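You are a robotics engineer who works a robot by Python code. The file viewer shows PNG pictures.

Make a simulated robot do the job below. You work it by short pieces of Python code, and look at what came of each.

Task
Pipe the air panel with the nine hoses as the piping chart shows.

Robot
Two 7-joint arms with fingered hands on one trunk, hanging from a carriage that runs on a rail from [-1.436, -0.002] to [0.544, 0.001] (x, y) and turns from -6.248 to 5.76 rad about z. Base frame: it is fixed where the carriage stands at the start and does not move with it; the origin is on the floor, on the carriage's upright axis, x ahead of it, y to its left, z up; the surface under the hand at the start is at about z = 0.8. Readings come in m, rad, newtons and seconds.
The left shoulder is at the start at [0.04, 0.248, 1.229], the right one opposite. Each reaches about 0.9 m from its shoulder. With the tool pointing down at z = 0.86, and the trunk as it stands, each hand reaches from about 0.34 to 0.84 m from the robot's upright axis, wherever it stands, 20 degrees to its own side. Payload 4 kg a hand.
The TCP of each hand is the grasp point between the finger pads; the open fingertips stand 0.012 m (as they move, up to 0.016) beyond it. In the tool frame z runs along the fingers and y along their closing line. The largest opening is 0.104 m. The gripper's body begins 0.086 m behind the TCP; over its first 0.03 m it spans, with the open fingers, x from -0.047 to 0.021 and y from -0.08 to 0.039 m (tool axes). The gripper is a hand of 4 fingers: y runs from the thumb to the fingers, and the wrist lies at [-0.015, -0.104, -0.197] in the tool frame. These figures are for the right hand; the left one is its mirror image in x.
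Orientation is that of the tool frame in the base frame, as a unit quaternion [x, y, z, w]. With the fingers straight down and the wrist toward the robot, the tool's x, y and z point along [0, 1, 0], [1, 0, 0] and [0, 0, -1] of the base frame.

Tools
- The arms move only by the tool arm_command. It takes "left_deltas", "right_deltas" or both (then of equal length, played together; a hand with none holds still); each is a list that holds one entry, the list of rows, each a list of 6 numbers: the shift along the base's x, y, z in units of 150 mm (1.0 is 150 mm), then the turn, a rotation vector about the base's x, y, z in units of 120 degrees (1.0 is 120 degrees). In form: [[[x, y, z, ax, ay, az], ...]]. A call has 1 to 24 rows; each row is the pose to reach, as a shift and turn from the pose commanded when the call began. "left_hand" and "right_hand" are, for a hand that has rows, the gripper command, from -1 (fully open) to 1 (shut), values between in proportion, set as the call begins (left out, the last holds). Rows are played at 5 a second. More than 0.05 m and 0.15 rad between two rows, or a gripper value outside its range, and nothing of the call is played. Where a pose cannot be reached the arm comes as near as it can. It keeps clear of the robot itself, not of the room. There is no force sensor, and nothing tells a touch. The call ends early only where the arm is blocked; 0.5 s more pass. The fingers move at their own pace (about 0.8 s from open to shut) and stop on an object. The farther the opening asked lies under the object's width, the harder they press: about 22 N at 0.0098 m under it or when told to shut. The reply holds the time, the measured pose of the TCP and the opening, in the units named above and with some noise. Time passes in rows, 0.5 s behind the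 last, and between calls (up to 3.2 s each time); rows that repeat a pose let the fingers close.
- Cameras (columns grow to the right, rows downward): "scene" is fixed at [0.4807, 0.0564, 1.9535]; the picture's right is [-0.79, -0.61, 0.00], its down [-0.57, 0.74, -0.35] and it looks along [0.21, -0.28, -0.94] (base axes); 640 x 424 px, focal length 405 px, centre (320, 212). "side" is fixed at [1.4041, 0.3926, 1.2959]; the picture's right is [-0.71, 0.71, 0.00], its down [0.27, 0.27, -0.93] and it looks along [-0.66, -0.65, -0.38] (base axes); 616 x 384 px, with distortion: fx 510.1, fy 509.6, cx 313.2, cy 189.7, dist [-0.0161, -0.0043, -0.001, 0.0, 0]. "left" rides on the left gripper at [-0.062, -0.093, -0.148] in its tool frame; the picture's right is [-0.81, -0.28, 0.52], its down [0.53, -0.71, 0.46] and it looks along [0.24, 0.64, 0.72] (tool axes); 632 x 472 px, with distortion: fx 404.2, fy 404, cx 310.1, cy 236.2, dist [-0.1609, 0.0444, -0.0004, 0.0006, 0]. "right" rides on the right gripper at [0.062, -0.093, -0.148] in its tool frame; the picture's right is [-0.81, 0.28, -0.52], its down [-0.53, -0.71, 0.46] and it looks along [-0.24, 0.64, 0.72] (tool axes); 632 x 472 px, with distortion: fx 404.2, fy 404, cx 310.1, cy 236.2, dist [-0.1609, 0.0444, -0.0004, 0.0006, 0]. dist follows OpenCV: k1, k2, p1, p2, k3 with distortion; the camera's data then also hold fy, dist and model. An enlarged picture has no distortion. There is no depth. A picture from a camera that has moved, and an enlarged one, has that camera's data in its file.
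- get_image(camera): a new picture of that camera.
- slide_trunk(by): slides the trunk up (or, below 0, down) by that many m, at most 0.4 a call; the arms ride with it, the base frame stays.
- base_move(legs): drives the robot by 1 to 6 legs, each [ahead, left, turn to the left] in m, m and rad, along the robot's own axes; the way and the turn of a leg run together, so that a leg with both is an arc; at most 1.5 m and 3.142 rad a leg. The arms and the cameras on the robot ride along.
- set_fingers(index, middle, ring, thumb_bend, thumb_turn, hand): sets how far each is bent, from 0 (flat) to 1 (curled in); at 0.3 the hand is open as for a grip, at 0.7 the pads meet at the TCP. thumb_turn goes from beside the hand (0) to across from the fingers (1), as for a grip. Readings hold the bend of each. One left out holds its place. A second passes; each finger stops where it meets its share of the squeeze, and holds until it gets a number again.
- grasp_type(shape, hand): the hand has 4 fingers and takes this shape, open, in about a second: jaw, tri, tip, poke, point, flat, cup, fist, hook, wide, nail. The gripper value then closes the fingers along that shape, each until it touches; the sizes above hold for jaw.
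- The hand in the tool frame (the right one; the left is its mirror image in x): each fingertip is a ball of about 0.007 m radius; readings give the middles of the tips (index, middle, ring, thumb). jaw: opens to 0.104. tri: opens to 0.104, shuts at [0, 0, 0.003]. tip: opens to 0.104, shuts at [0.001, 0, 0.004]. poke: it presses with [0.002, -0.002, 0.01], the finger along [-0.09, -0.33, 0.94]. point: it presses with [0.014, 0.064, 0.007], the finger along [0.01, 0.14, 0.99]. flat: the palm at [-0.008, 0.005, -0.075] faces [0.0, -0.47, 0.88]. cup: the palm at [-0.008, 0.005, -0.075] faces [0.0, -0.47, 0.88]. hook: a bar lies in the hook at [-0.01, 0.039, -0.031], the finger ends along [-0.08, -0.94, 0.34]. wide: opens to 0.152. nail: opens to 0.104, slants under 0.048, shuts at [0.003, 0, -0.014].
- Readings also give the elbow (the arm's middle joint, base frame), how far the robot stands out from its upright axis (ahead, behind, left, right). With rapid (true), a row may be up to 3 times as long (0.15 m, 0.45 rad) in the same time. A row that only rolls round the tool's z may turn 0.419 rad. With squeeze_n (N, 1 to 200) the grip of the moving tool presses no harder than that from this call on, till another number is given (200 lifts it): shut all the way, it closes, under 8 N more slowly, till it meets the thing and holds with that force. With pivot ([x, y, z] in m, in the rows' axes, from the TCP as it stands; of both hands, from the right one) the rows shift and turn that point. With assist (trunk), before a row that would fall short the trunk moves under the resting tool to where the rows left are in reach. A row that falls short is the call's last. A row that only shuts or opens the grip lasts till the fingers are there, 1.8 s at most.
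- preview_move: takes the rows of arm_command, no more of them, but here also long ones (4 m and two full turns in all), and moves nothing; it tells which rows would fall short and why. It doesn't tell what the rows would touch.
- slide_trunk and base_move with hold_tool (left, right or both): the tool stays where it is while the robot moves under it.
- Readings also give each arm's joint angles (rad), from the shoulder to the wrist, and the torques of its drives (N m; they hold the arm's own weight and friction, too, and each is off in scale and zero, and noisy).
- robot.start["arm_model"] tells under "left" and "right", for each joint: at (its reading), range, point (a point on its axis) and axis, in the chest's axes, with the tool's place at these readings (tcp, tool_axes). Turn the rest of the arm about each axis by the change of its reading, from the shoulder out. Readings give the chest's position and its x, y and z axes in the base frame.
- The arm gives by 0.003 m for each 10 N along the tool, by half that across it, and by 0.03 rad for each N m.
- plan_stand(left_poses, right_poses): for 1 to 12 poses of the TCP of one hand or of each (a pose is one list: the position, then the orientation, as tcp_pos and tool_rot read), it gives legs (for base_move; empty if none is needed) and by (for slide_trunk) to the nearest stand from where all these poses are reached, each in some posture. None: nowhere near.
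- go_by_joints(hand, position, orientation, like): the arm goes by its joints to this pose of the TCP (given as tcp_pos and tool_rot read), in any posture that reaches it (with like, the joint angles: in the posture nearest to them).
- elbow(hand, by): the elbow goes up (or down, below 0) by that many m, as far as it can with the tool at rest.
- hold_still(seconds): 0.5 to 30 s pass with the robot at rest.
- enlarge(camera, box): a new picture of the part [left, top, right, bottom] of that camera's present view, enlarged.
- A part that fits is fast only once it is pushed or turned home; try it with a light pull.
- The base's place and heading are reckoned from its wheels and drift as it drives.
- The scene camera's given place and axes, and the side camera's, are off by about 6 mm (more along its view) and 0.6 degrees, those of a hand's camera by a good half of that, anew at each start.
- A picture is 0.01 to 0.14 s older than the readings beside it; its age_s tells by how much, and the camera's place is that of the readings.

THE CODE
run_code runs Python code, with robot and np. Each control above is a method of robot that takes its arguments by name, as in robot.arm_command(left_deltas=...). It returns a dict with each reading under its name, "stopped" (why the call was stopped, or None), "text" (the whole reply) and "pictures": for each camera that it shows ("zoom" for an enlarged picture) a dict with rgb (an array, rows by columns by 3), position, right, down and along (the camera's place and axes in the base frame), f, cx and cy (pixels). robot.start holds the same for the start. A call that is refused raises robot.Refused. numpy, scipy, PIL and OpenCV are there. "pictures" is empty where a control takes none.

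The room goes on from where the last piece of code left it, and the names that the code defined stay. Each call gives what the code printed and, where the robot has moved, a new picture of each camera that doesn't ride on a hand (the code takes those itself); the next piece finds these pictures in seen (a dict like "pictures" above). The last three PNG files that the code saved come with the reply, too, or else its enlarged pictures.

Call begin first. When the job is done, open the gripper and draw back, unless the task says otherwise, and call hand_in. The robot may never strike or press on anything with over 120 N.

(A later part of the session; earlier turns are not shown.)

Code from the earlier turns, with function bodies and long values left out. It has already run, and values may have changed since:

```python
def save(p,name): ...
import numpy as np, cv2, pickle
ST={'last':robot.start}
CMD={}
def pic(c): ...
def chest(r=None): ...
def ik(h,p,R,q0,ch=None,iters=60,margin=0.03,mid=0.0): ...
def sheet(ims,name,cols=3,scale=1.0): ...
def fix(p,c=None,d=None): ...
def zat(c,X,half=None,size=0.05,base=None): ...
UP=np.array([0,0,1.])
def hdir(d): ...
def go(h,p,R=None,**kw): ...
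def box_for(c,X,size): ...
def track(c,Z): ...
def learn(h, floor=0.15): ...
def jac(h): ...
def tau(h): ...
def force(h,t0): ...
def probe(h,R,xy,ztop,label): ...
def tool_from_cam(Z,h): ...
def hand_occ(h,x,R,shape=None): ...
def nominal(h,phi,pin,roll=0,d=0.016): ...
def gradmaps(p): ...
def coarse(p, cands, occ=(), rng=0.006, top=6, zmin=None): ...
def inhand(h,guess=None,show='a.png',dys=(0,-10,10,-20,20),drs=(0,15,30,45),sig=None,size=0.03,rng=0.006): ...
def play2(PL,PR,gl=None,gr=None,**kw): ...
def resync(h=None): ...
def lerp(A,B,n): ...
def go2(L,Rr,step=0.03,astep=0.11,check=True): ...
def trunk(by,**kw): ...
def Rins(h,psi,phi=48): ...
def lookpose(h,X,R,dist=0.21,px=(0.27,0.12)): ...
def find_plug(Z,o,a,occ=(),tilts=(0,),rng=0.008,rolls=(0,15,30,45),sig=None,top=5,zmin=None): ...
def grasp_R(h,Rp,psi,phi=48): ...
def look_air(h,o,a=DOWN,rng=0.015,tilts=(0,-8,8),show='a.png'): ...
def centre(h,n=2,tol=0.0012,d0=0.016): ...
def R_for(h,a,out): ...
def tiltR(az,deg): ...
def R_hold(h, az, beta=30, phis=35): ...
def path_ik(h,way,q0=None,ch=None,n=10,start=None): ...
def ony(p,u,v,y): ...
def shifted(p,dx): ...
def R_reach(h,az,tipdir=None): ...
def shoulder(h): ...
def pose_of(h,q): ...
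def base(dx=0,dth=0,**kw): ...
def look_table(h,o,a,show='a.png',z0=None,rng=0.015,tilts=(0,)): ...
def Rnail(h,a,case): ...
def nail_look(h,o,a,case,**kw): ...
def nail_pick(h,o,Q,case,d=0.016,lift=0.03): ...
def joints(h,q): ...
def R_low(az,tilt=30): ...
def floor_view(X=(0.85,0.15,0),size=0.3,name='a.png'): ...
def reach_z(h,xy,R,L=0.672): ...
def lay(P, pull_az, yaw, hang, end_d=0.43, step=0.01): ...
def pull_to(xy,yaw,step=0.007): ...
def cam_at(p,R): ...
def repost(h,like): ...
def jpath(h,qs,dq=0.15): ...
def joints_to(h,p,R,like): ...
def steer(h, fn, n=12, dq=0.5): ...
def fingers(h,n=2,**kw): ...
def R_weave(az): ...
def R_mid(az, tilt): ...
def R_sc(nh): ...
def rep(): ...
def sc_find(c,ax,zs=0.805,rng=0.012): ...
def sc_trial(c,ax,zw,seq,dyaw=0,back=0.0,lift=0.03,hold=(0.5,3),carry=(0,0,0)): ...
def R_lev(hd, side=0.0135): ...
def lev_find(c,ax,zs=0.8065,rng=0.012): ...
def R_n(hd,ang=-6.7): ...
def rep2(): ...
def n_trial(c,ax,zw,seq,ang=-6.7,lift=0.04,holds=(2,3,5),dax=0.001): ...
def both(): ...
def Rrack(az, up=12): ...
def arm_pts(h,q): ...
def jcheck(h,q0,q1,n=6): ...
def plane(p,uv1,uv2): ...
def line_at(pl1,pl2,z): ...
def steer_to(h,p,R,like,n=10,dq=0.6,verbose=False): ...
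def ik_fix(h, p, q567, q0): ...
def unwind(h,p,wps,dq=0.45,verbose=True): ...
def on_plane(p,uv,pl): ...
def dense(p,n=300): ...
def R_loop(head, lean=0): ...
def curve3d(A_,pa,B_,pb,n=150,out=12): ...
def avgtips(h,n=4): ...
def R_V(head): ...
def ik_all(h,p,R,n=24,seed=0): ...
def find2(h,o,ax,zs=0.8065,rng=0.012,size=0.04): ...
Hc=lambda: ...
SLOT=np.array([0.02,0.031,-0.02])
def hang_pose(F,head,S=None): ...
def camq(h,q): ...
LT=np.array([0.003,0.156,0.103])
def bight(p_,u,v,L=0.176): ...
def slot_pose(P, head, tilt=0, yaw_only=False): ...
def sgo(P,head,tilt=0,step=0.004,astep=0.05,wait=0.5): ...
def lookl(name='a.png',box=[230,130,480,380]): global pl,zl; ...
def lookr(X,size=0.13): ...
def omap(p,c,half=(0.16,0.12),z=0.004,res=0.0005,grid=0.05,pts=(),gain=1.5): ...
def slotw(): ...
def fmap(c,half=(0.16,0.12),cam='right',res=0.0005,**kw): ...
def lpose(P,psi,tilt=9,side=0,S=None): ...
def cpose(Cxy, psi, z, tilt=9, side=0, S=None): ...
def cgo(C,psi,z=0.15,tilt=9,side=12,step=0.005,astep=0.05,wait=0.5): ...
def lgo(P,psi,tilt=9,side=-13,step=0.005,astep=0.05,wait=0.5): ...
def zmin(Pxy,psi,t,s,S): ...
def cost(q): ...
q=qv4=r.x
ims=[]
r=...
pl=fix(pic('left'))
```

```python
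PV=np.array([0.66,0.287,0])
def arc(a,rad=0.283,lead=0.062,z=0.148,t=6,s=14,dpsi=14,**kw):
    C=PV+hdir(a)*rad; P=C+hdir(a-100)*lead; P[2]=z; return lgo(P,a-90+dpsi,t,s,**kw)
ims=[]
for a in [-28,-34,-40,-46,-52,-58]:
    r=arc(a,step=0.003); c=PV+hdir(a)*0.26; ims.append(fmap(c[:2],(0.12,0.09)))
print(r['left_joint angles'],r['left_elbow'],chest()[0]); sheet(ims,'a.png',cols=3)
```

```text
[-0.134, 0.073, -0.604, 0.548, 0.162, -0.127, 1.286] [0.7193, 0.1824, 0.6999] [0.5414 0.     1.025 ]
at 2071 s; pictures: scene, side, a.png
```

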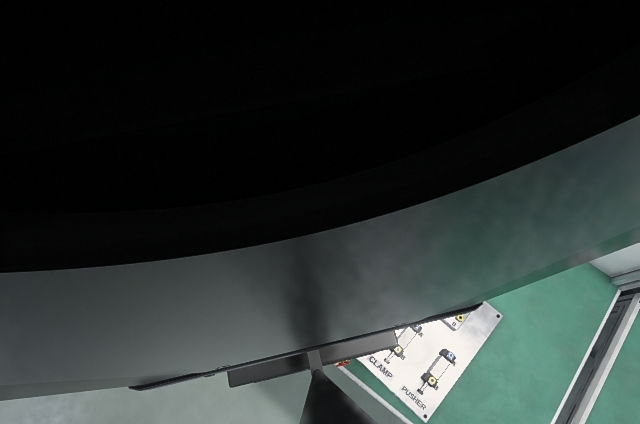

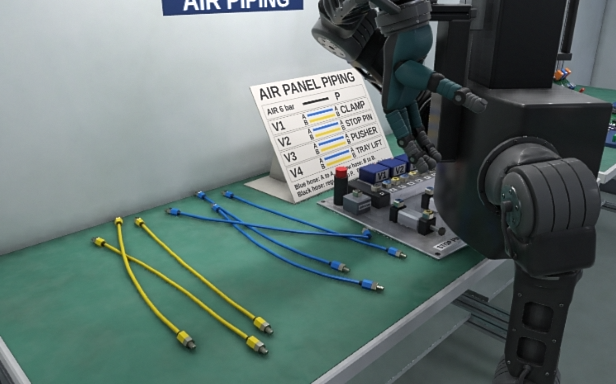

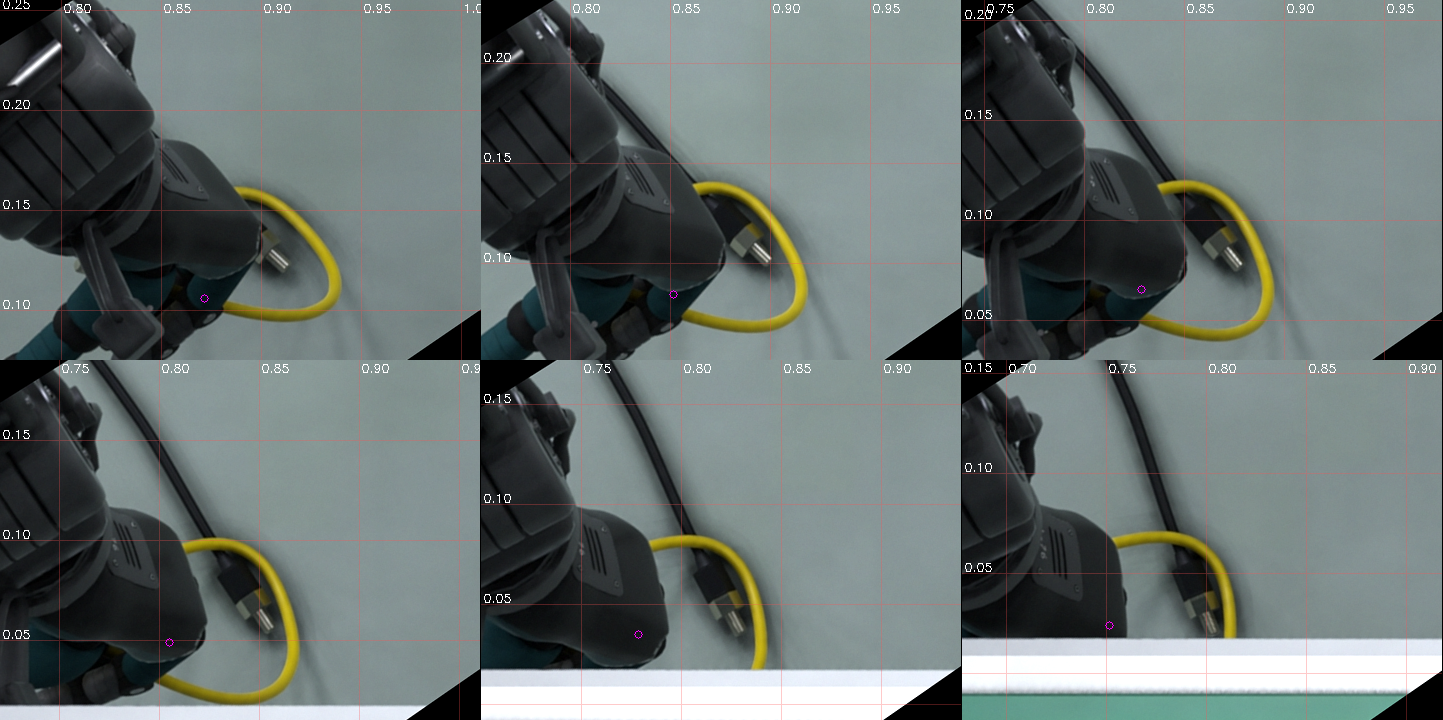

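```python
r=base(0,10,hold_tool='left'); print(r['robot x, y, heading'],shoulder('left'),chest()[0],r['left_elbow'],slotw())
ims=[]
for a in [-60,-66,-72,-78,-84,-90]:
    r=arc(a,rad=0.28,step=0.003); c=PV+hdir(a)*0.26; ims.append(fmap(c[:2],(0.12,0.09))); print(r['left_elbow'])
print(r['left_joint angles'],r['left_elbow'],chest()[0]); sheet(ims,'a.png',cols=3)
```

```text
[0.5398, 0.0004, -0.511] [0.698  0.1968 1.025 ] [ 0.5415 -0.0001  1.025 ] [0.7137, 0.1792, 0.6963] [0.7522 0.0238 0.1463]
[0.7062, 0.1899, 0.6985]
[0.6942, 0.1819, 0.6999]
[0.6879, 0.1818, 0.7004]
raised by 0.0
[0.6765, 0.1748, 0.6999]
raised by 0.0014
[0.6643, 0.1757, 0.7003]
raised by 0.003
[0.6565, 0.1745, 0.7022]
[-0.143, -0.044, -0.944, 0.433, 0.03, -0.148, 0.997] [0.6565, 0.1745, 0.7022] [ 0.5414 -0.0001  1.025 ]
at 2094 s; pictures: scene, side, a.png
```

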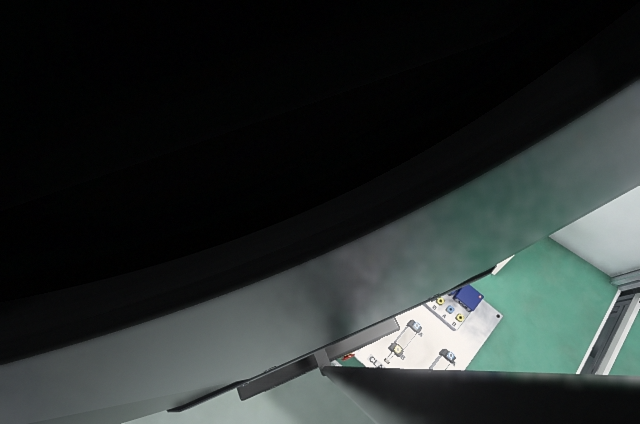

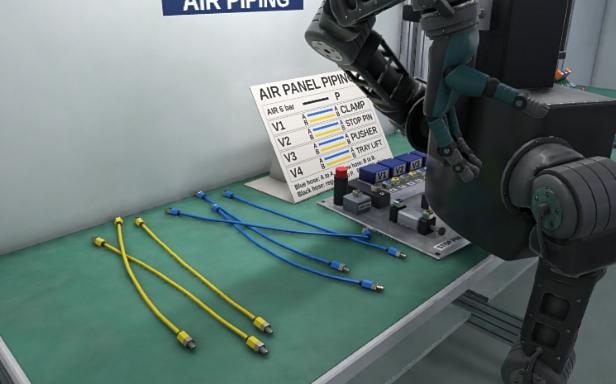

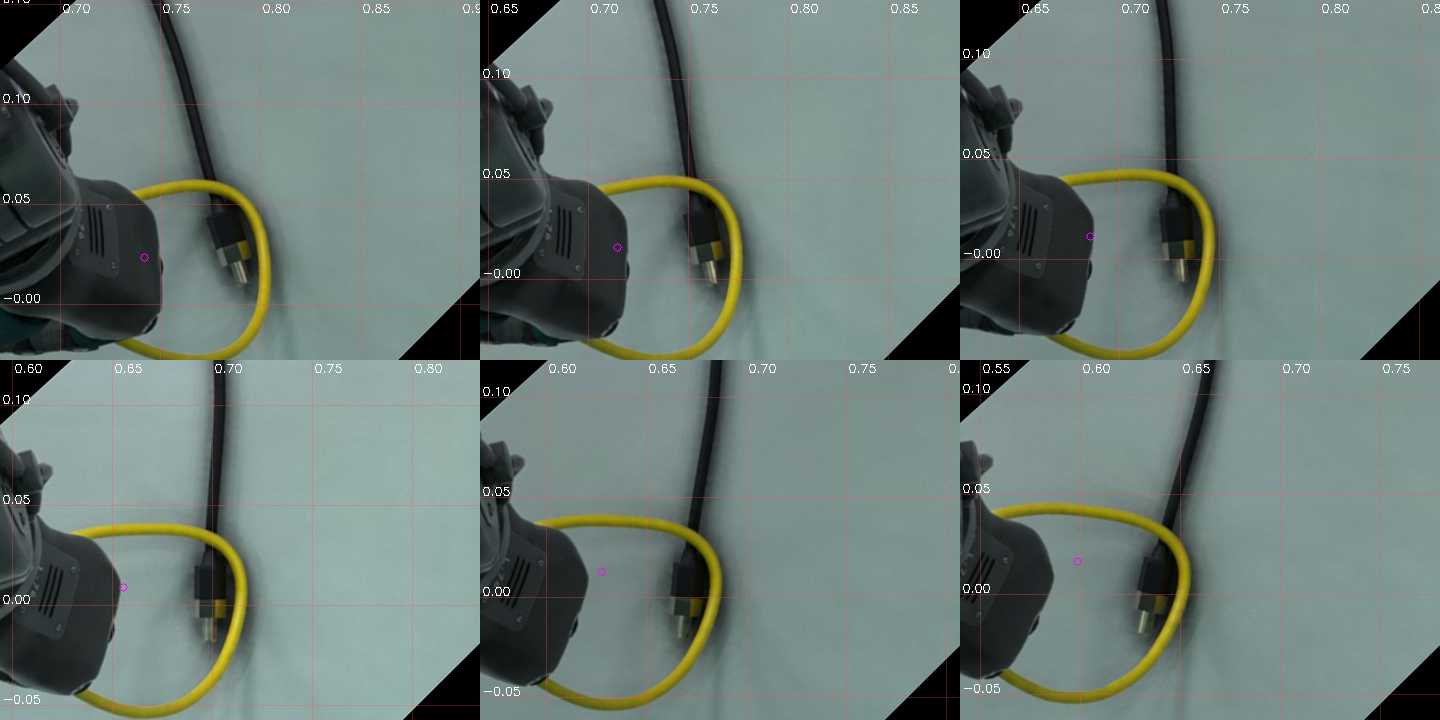

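```python
r=base(-0.13,6,hold_tool='left'); print(r['robot x, y, heading'],shoulder('left'),chest()[0],r['left_elbow'],slotw())
ims=[]
for a in [-95,-101,-107,-113,-119,-125]:
    r=arc(a,rad=0.29,step=0.003,dpsi=12); c=PV+hdir(a)*0.26; ims.append(fmap(c[:2],(0.12,0.09))); print(r['left_elbow'])
print(r['left_joint angles'],r['left_elbow'],chest()[0]); sheet(ims,'a.png',cols=3); sheet([fmap((0.58,0.18),(0.2,0.17),res=0.0006)],'b.png')
```

```text
[0.4139, 0.0052, -0.407] [0.5463 0.213  1.0237] [0.4106 0.0013 1.0237] [0.5893, 0.1717, 0.7023] [0.5984 0.0166 0.1524]
raised by 0.0046
[0.5799, 0.1682, 0.7035]
raised by 0.0015
[0.5714, 0.1779, 0.701]
[0.5643, 0.1852, 0.6979]
[0.5553, 0.197, 0.6998]
[0.5518, 0.2069, 0.6971]
[0.5457, 0.2225, 0.702]
[-0.016, 0.113, -1.564, 0.513, 0.698, -0.244, 0.26] [0.5457, 0.2225, 0.702] [0.4105 0.0013 1.0237]
at 2122 s; pictures: scene, side, a.png, b.png
```

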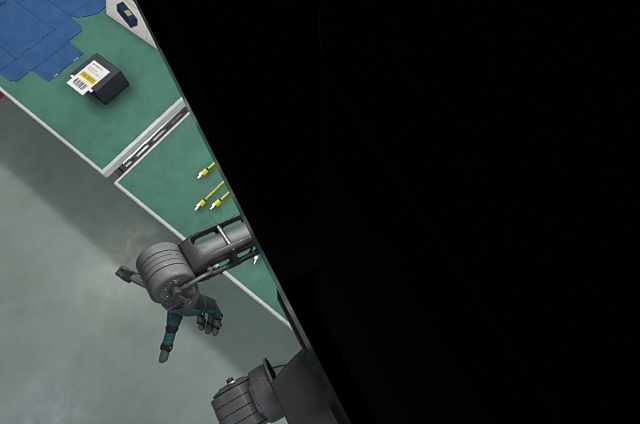

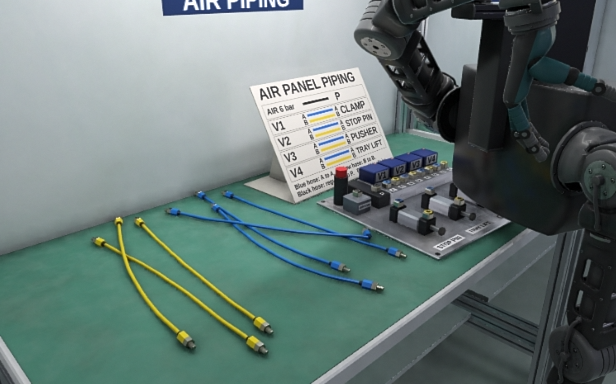

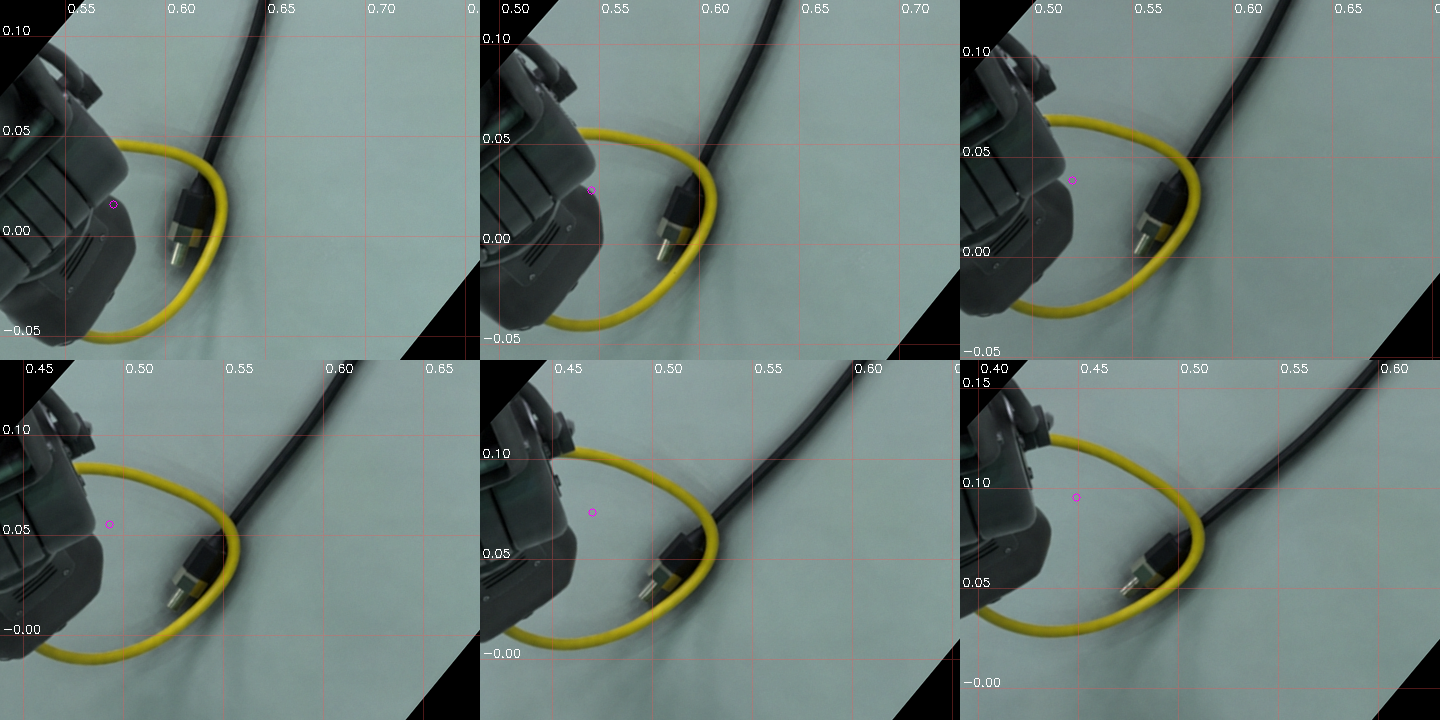

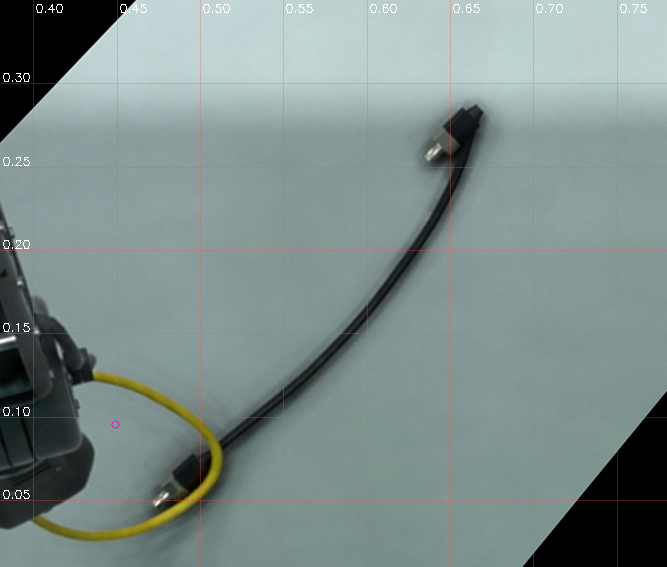

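```python
r=base(-0.09,0,hold_tool='left'); print(r['robot x, y, heading'],shoulder('left'),chest()[0],r['left_elbow'],slotw())
ims=[]; P=slotw()
for i in range(6):
    P=P+hdir(160)*0.025; P[2]=0.146; r=lgo(P,157,8,12,step=0.003); ims.append(fmap(P[:2]+[0.09,0.0],(0.12,0.09)))
print(r['left_joint angles'],r['left_elbow'],chest()[0]); sheet(ims,'a.png',cols=3); sheet([fmap((0.5,0.18),(0.22,0.17),res=0.0006)],'b.png')
```

```text
[0.3165, 0.0017, -0.41] [0.4566 0.2123 1.024 ] [0.3209 0.0006 1.024 ] [0.5025, 0.2228, 0.7038] [0.4499 0.0951 0.1468]
[-0.106, 0.129, -1.552, 0.483, 0.553, -0.202, 0.365] [0.43, 0.2373, 0.6993] [0.3208 0.0006 1.0239]
at 2146 s; pictures: scene, side, a.png, b.png
```

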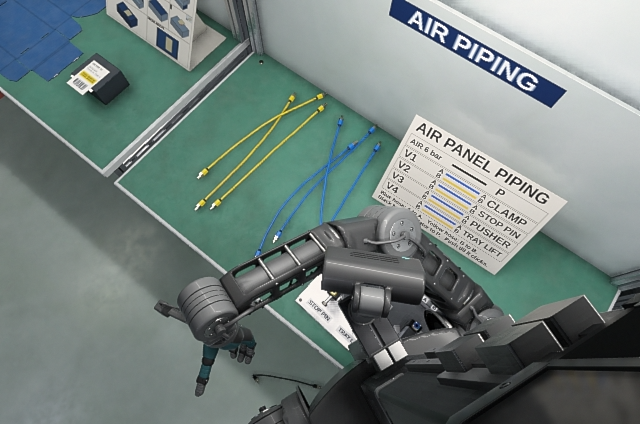

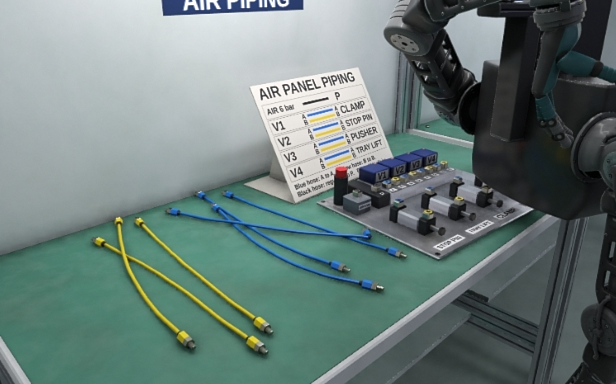

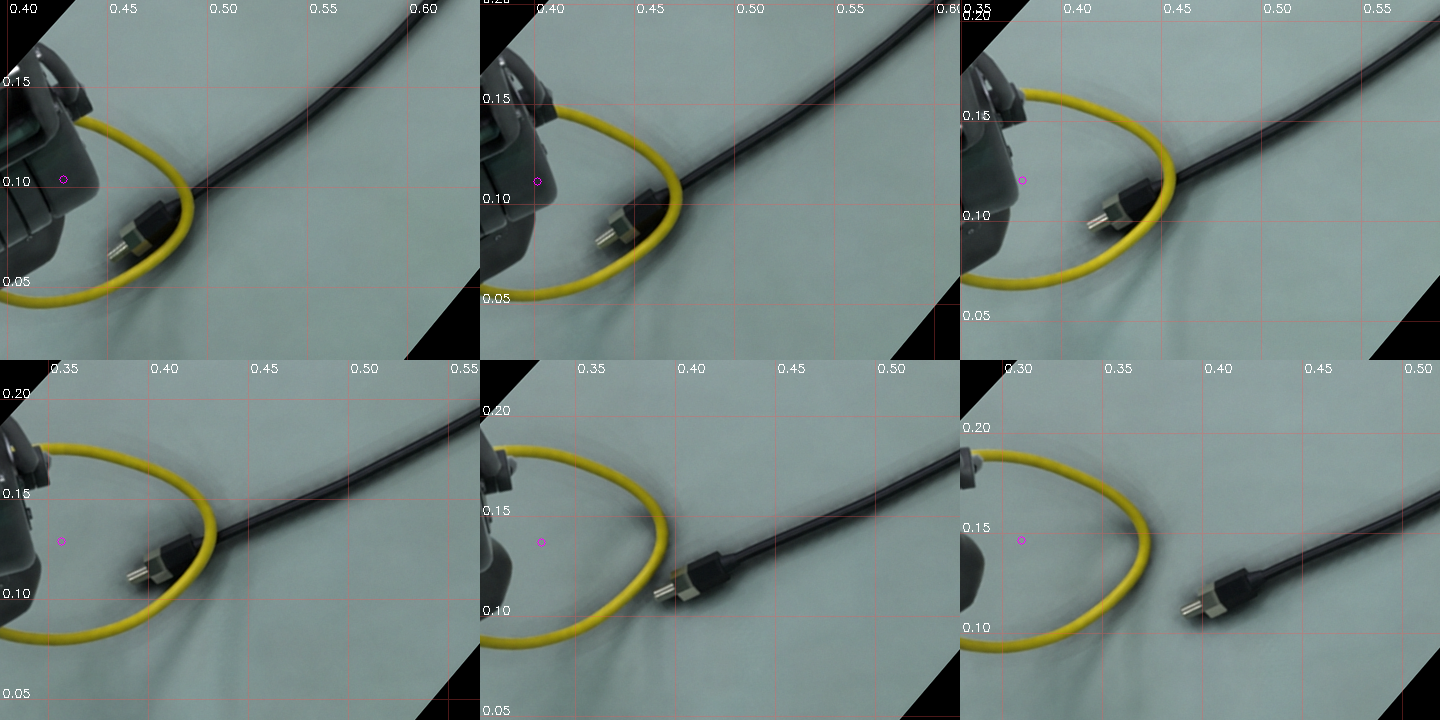

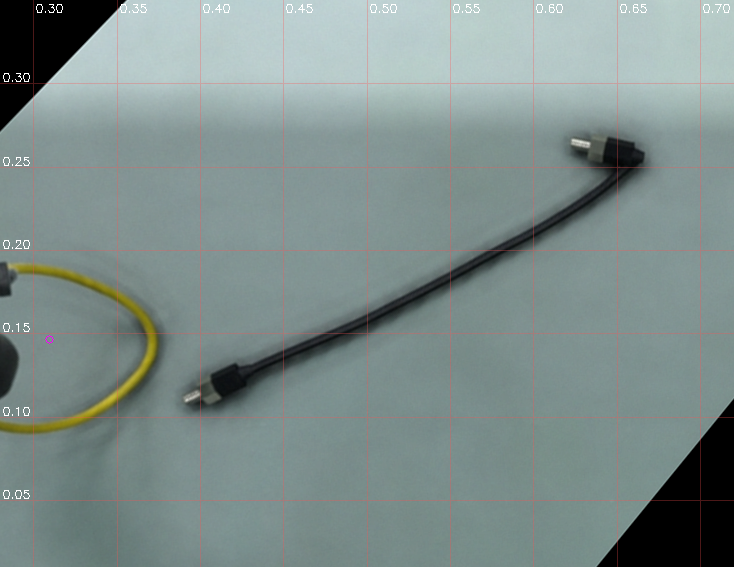

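```python
P=slotw(); lgo([P[0]+0.02,P[1],0.215],157,5,8,step=0.006); lgo([0.50,0.23,0.215],150,0,0,step=0.008,wait=0)
r=base(0.19,6); print(r['robot x, y, heading'],shoulder('left'),chest()[0],r['left_elbow'],slotw())
lgo([0.705,0.215,0.20],150,0,0,step=0.005,wait=3); lgo([0.705,0.215,0.172],150,0,0,step=0.003,wait=1)
pl=fix(pic('left')); sheet([fmap((0.66,0.25),(0.16,0.12)),omap(pl,(0.66,0.25),pts=[slotw()])],'a.png',cols=2)
```

```text
[0.5147, 0.0015, -0.31] [0.6269 0.2251 1.0248] [0.5134 0.0007 1.0248] [0.6794, 0.3942, 0.751] [0.6699 0.2482 0.2155]
at 2172 s; pictures: scene, side, a.png
```

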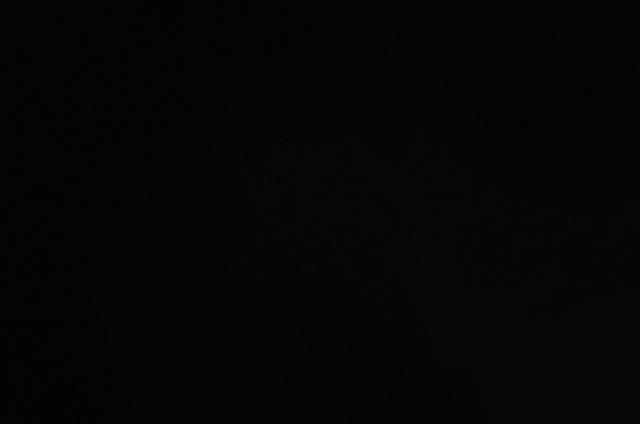

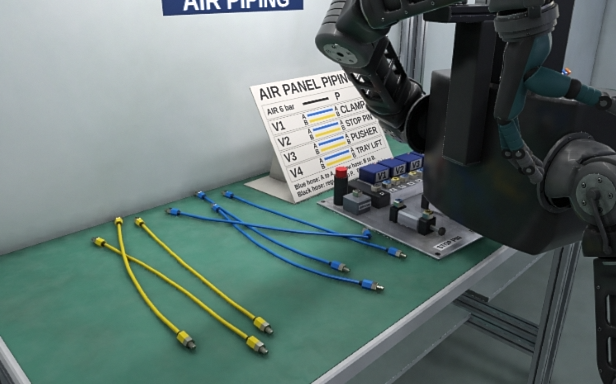

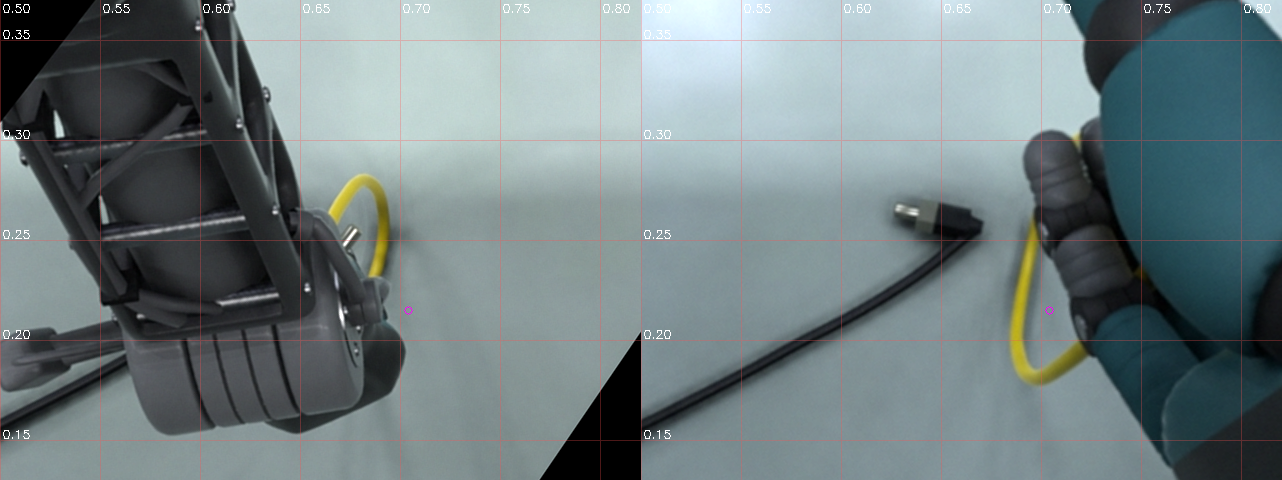

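```python
PV=np.array([0.415,0.12,0])
def arc2(a,rad=0.283,lead=0.055,z=0.147,t=6,s=0,dpsi=5,**kw):
    C=PV+hdir(a)*rad; P=C+hdir(a+110)*lead; P[2]=z; return lgo(P,a+90+dpsi,t,s,**kw)
lgo([0.69,0.228,0.155],130,2,0,step=0.003); ims=[]
for a in [24,29,34,39,44,49]:
    r=arc2(a,step=0.003); c=PV+hdir(a)*0.27; ims.append(fmap(c[:2],(0.12,0.09)))
print(r['left_joint angles'],r['left_elbow'],chest()[0]); sheet(ims,'a.png',cols=3)
```

```text
[-0.175, 0.393, -1.395, 0.532, 0.173, -0.227, 0.293] [0.6105, 0.3329, 0.7168] [0.5133 0.0007 1.0248]
at 2197 s; pictures: scene, side, a.png
```

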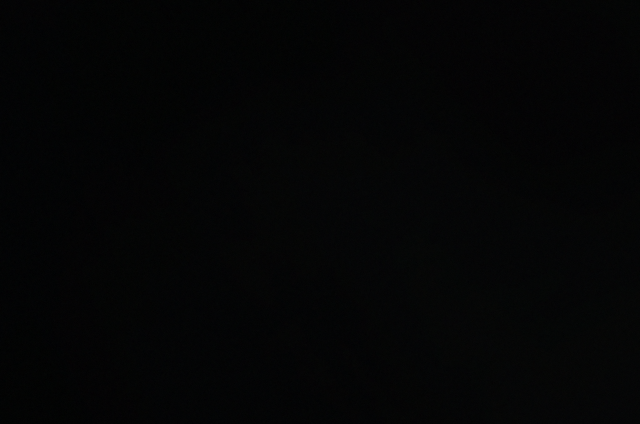

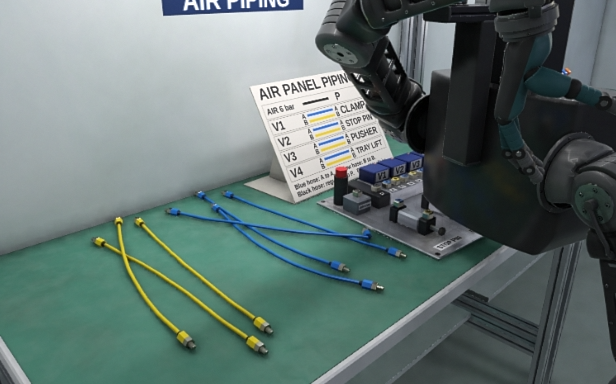

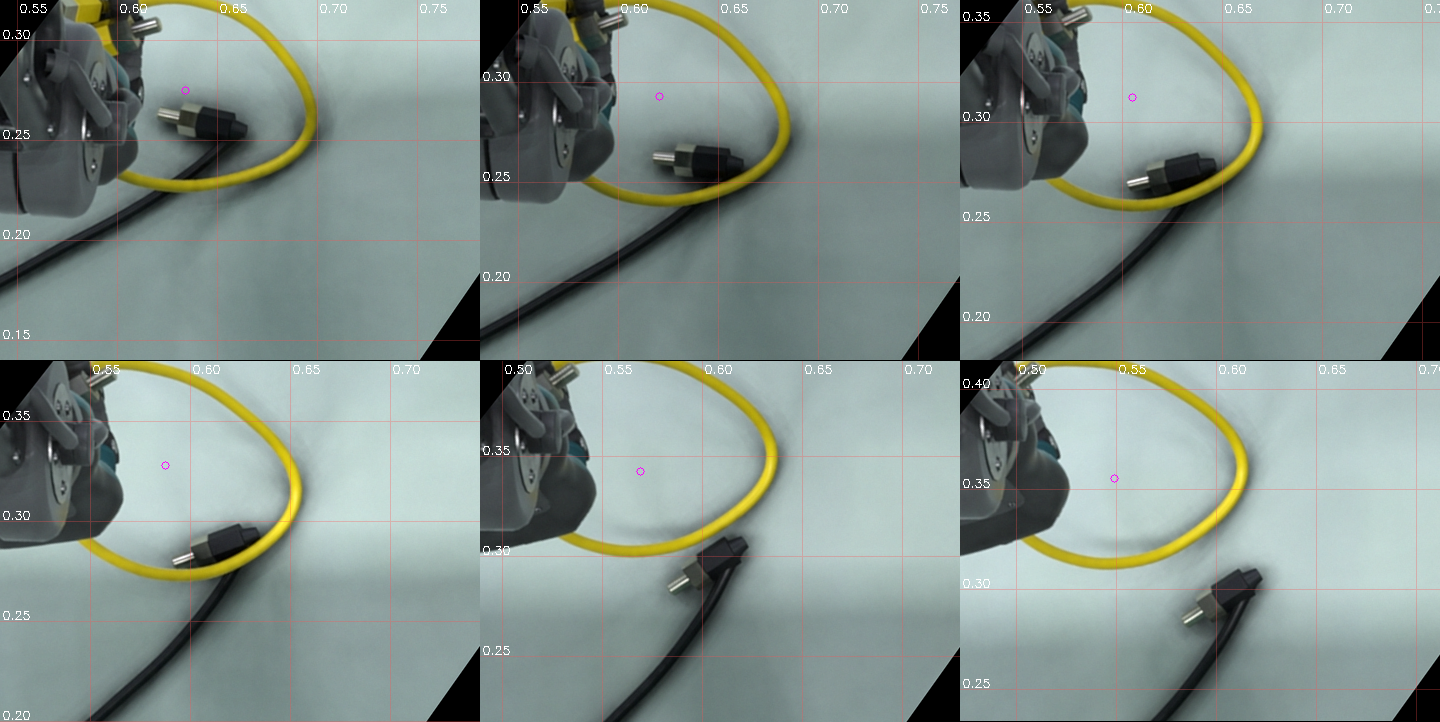

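```python
def land(C,tau,back=0.045,s=10,dpsi=4):
    P=slotw(); p,R=CMD['left']; go('left',p+UP*max(0,0.205-P[2]),R,step=0.006)
    Q=np.r_[C[:2],0.0]-hdir(tau)*back; lgo([Q[0],Q[1],0.205],tau+dpsi,0,s,step=0.006,wait=3); lgo([Q[0],Q[1],0.172],tau+dpsi,0,s,step=0.003,wait=0.5)
    Q=Q+hdir(tau)*0.025; lgo([Q[0],Q[1],0.153],tau+dpsi,3,s,step=0.003,wait=0)
def push(C,tau,lead=0.05,z=0.146,t=7,s=10,dpsi=4,**kw):
    P=np.r_[C[:2],z]+hdir(tau)*lead; return lgo(P,tau+dpsi,t,s,step=0.003,**kw)
land([0.615,0.293],142); ims=[]
for a in [40,44,48,53,58,63]:
    C=PV+hdir(a)*0.262; r=push(C,a+100); ims.append(fmap(C[:2],(0.12,0.09)))
print(r['left_joint angles'],r['left_elbow'],chest()[0]); sheet(ims,'a.png',cols=3)
```

```text
raised by 0.0034
raised by 0.0082
raised by 0.0136
[-0.347, 0.354, -0.916, 0.403, 2.133, -0.197, -1.747] [0.5726, 0.3387, 0.7241] [0.5131 0.0004 1.0255]
at 2236 s; pictures: scene, side, a.png
```

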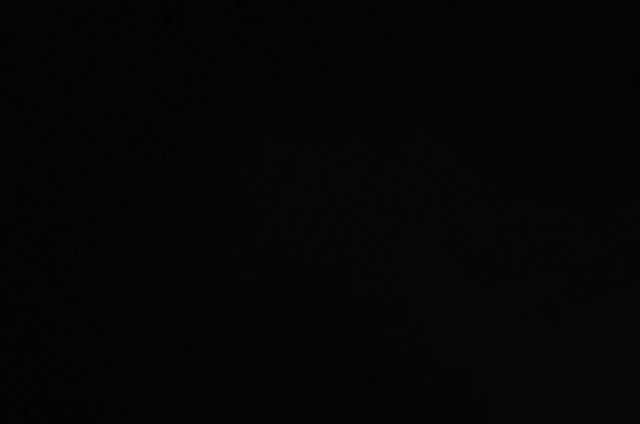

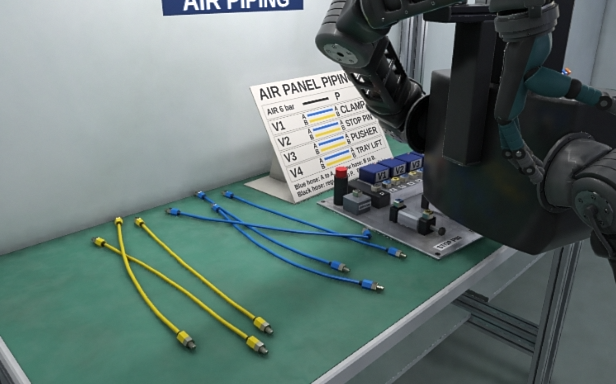

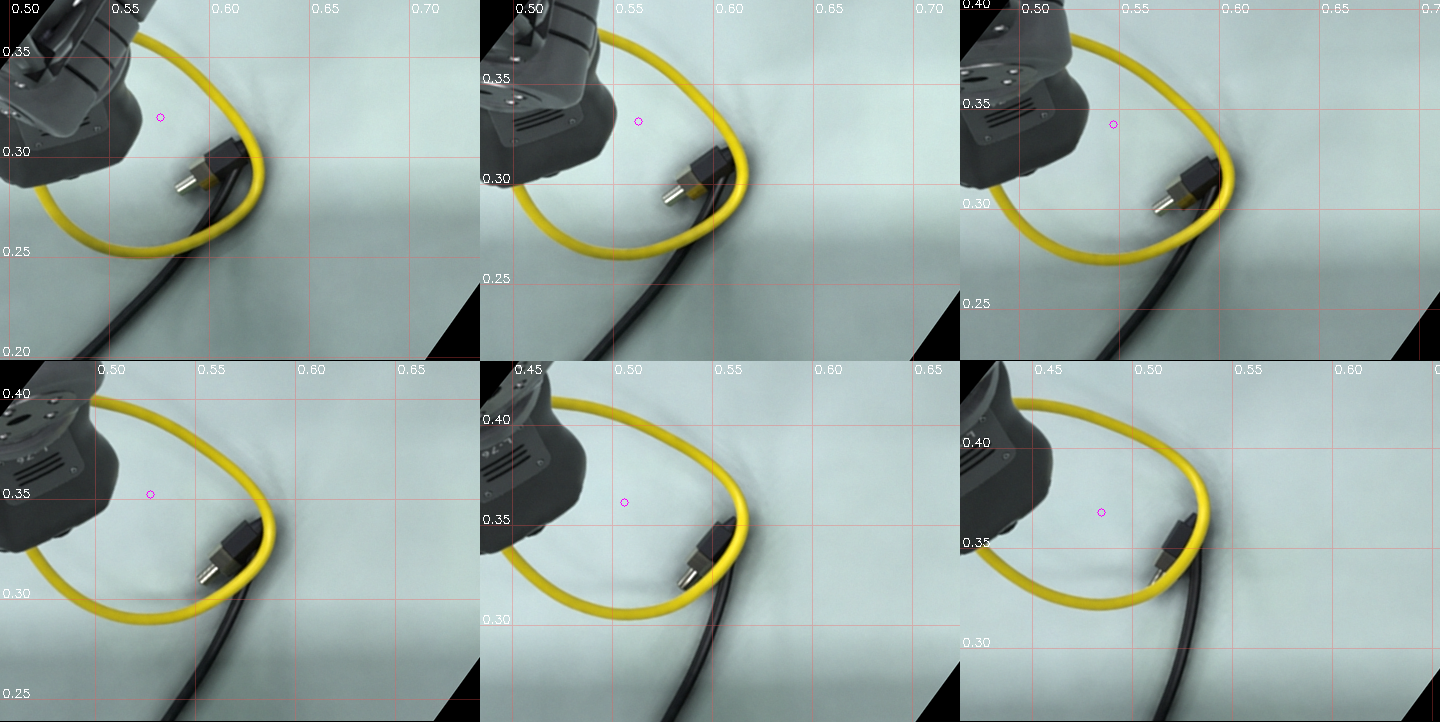

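```python
r=base(-0.10,8,hold_tool='left'); print(r['robot x, y, heading'],shoulder('left'),chest()[0],r['left_joint angles'],slotw()); ims=[]
for a in [65,69,73,77,81,85]:
    C=PV+hdir(a)*0.252; r=push(C,a+102); ims.append(fmap(C[:2],(0.12,0.09)))
print(r['left_joint angles'],r['left_elbow'],chest()[0]); sheet(ims,'a.png',cols=3); sheet([fmap((0.44,0.25),(0.2,0.19),res=0.0007)],'b.png')
```

```text
[0.4146, 0.0029, -0.166] [0.494  0.239  1.0247] [0.4126 0.001  1.0247] [-0.002, 0.538, -1.513, 0.59, 1.859, -0.243, -1.03] [0.485  0.3673 0.1603]
raised by 0.0019
raised by 0.0029
raised by 0.0043
raised by 0.0058
raised by 0.0077
raised by 0.0098
[-0.276, 0.367, -0.873, 0.358, 2.208, -0.302, -1.58] [0.4444, 0.3422, 0.7185] [0.4127 0.001  1.0247]
at 2258 s; pictures: scene, side, a.png, b.png
```

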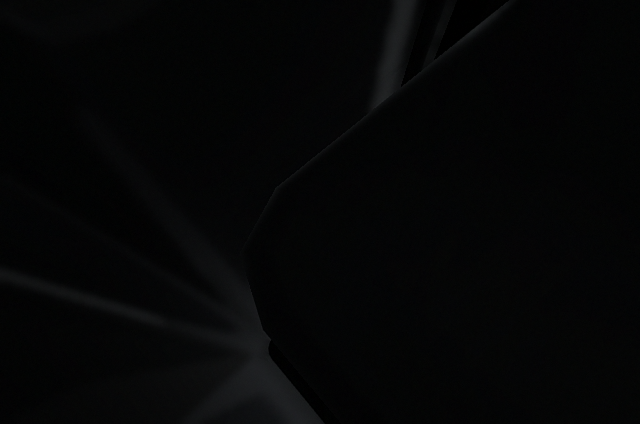

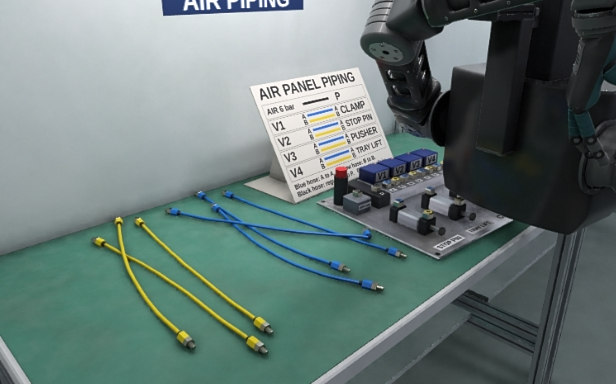

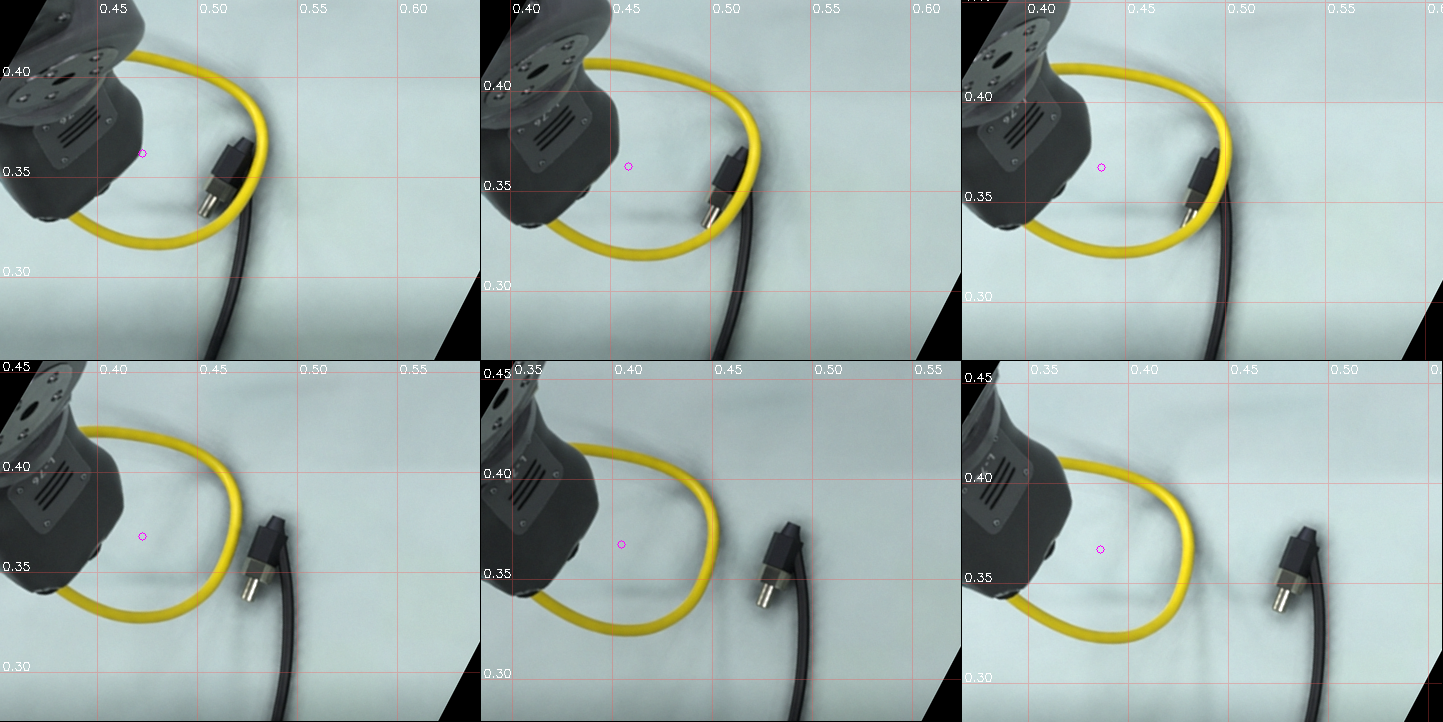

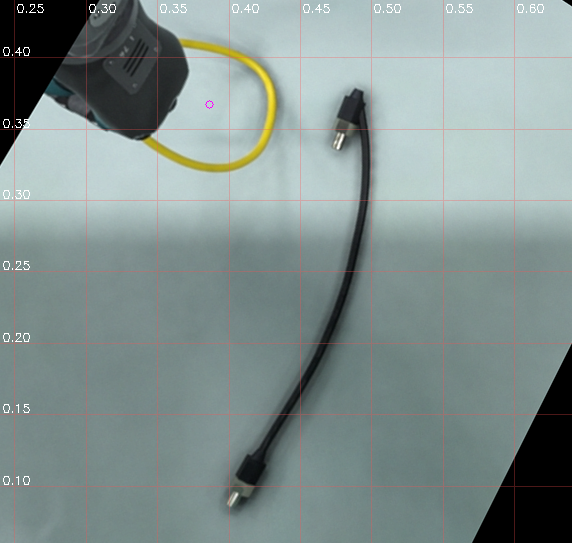

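```python
P=slotw(); lgo([P[0]+0.03,P[1]-0.02,0.21],185,3,3,step=0.006); r=lgo([0.50,0.33,0.21],180,0,0,step=0.006); print(r['left_joint angles'])
r=base(-0.03,5); print(shoulder('left'))
land([0.497,0.352],178,s=8); ims=[]
for x,y in [(0.49,0.353),(0.475,0.355),(0.46,0.357),(0.445,0.359),(0.43,0.36),(0.415,0.36)]:
    r=push([x,y],176,s=8); ims.append(fmap([x,y],(0.12,0.09)))
print(r['left_joint angles'],r['left_elbow'],chest()[0]); sheet(ims,'a.png',cols=3); sheet([fmap((0.44,0.25),(0.2,0.19),res=0.0007)],'b.png')
```

```text
NOT MOVED left hand would fall short: row 1 (row 1: joint 3, 5 at its end (1 is at the shoulder); short by 0.032 m and 0.052 rad; another posture of the arm reaches the last pose; with assist the robot looks for a place from which the rows are in reach)
left fingertips at the last pose, as now bent (base frame): [[0.456, 0.333, 0.221], [0.466, 0.344, 0.22], [0.477, 0.356, 0.224], [0.415, 0.368, 0.271]]
Traceback (most recent call last):
  File "code221", line 1, in <module>
    P=slotw(); lgo([P[0]+0.03,P[1]-0.02,0.21],185,3,3,step=0.006); r=lgo([0.50,0.33,0.21],180,0,0,step=0.006); print(r['left_joint angles'])
                                                                     ~~~^^^^^^^^^^^^^^^^^^^^^^^^^^^^^^^^^^^^^
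  File "code205", line 5, in lgo
    if r is None or r['bad']: raise RuntimeError('arm')
                              ^^^^^^^^^^^^^^^^^^^^^^^^^
RuntimeError: arm
at 2264 s; pictures: scene, side
```

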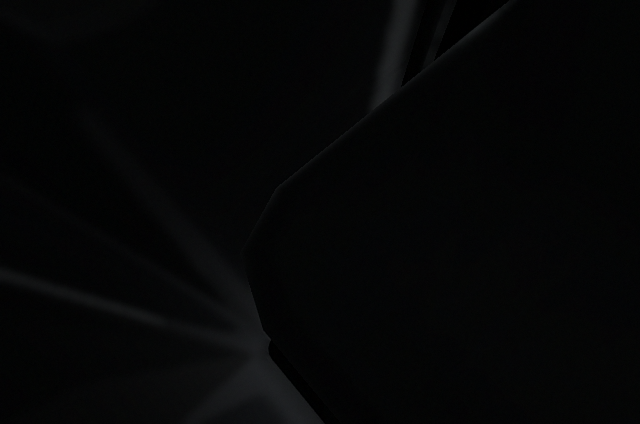

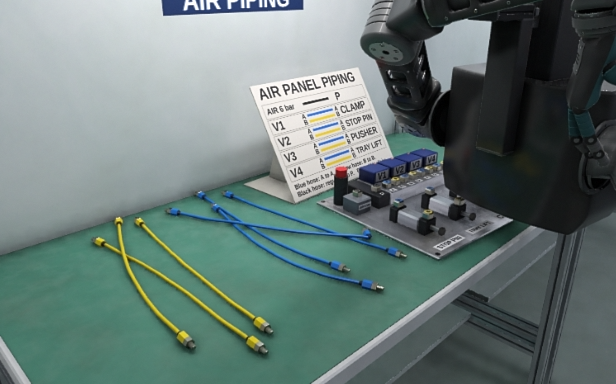

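```python
q=np.array(ST['last']['left_joint angles']); print(q,ST['last']['left_elbow'],slotw(),chest()[0])
p,R,d=lpose([0.50,0.33,0.22],180,0,0); qn,e=ik('left',p,R,[0.1,0.5,-1.7,0.9,0.2,-0.6,0.9]); print(qn,e)
for t in np.linspace(0,1,6):
    qq=q*(1-t)+qn*t; pp,RR=pose_of('left',qq); print(np.round(qq,2),np.round(pp+RR@SLOT,3),np.round(pp+RR@LT,3))
```

```text
[ 0.244  0.644 -2.274  1.11   2.772  0.363 -1.061] [0.5714, 0.4044, 0.7538] [0.4162 0.3474 0.2086] [0.4126 0.001  1.0247]
[ 0.057   0.7817 -1.6554  1.2292  0.1619 -0.4626  1.0282] 2.235706051748893e-05
[ 0.24  0.64 -2.27  1.11  2.77  0.36 -1.06] [0.416 0.347 0.209] [0.408 0.312 0.036]
[ 0.21  0.67 -2.15  1.13  2.25  0.2  -0.64] [0.409 0.286 0.218] [0.391 0.214 0.059]
[ 0.17  0.7  -2.03  1.16  1.73  0.03 -0.23] [0.398 0.259 0.23 ] [0.362 0.174 0.08 ]
[ 0.13  0.73 -1.9   1.18  1.21 -0.13  0.19] [0.4   0.266 0.233] [0.352 0.191 0.08 ]
[ 0.09  0.75 -1.78  1.21  0.68 -0.3   0.61] [0.431 0.295 0.225] [0.392 0.245 0.061]
[ 0.06  0.78 -1.66  1.23  0.16 -0.46  1.03] [0.5  0.33 0.22] [0.499 0.306 0.045]
at 2264 s; pictures: none, as the robot has not moved
```

```python
def rewind(P,psi,like=[0.1,0.5,-1.7,0.9,0.2,-0.6,0.9],up=0.06):
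    z0=chest()[0][2]; trunk(up); p,R,d=lpose(np.array(P)+UP*up,psi,0,0); qn,e=ik('left',p,R,like)
    r=joints_to('left',p,R,qn); print(r['left_joint angles'],r['stopped'],chest()[0]); trunk(z0-chest()[0][2]); print(chest()[0],slotw())
rewind([0.50,0.33,0.22],180)
r=base(-0.03,5); print(shoulder('left'))
land([0.497,0.352],178,s=6); ims=[]
for x,y in [(0.49,0.353),(0.475,0.355),(0.46,0.357),(0.445,0.359),(0.43,0.36),(0.415,0.36)]:
    r=push([x,y],176,s=6); ims.append(fmap([x,y],(0.12,0.09)))
print(r['left_joint angles'],r['left_elbow'],chest()[0]); sheet(ims,'a.png',cols=3); sheet([fmap((0.44,0.25),(0.2,0.19),res=0.0007)],'b.png')
```

```text
!! trunk the arm was blocked; the commanded pose is now the measured one
[0.08, 0.918, -1.674, 1.468, 0.141, -0.564, 1.058] None [0.4115 0.0007 1.0386]
[ 0.4127 -0.      1.0259] [0.4987 0.3297 0.2659]
[0.4412 0.2443 1.0261]
raised by 0.0003
raised by 0.0004
raised by 0.0008
raised by 0.0013
raised by 0.002
[0.017, 0.389, -2.025, 0.41, 0.168, 0.115, 1.257] [0.441, 0.3395, 0.717] [0.3815 0.0012 1.0279]
at 2313 s; pictures: scene, side, a.png, b.png
```

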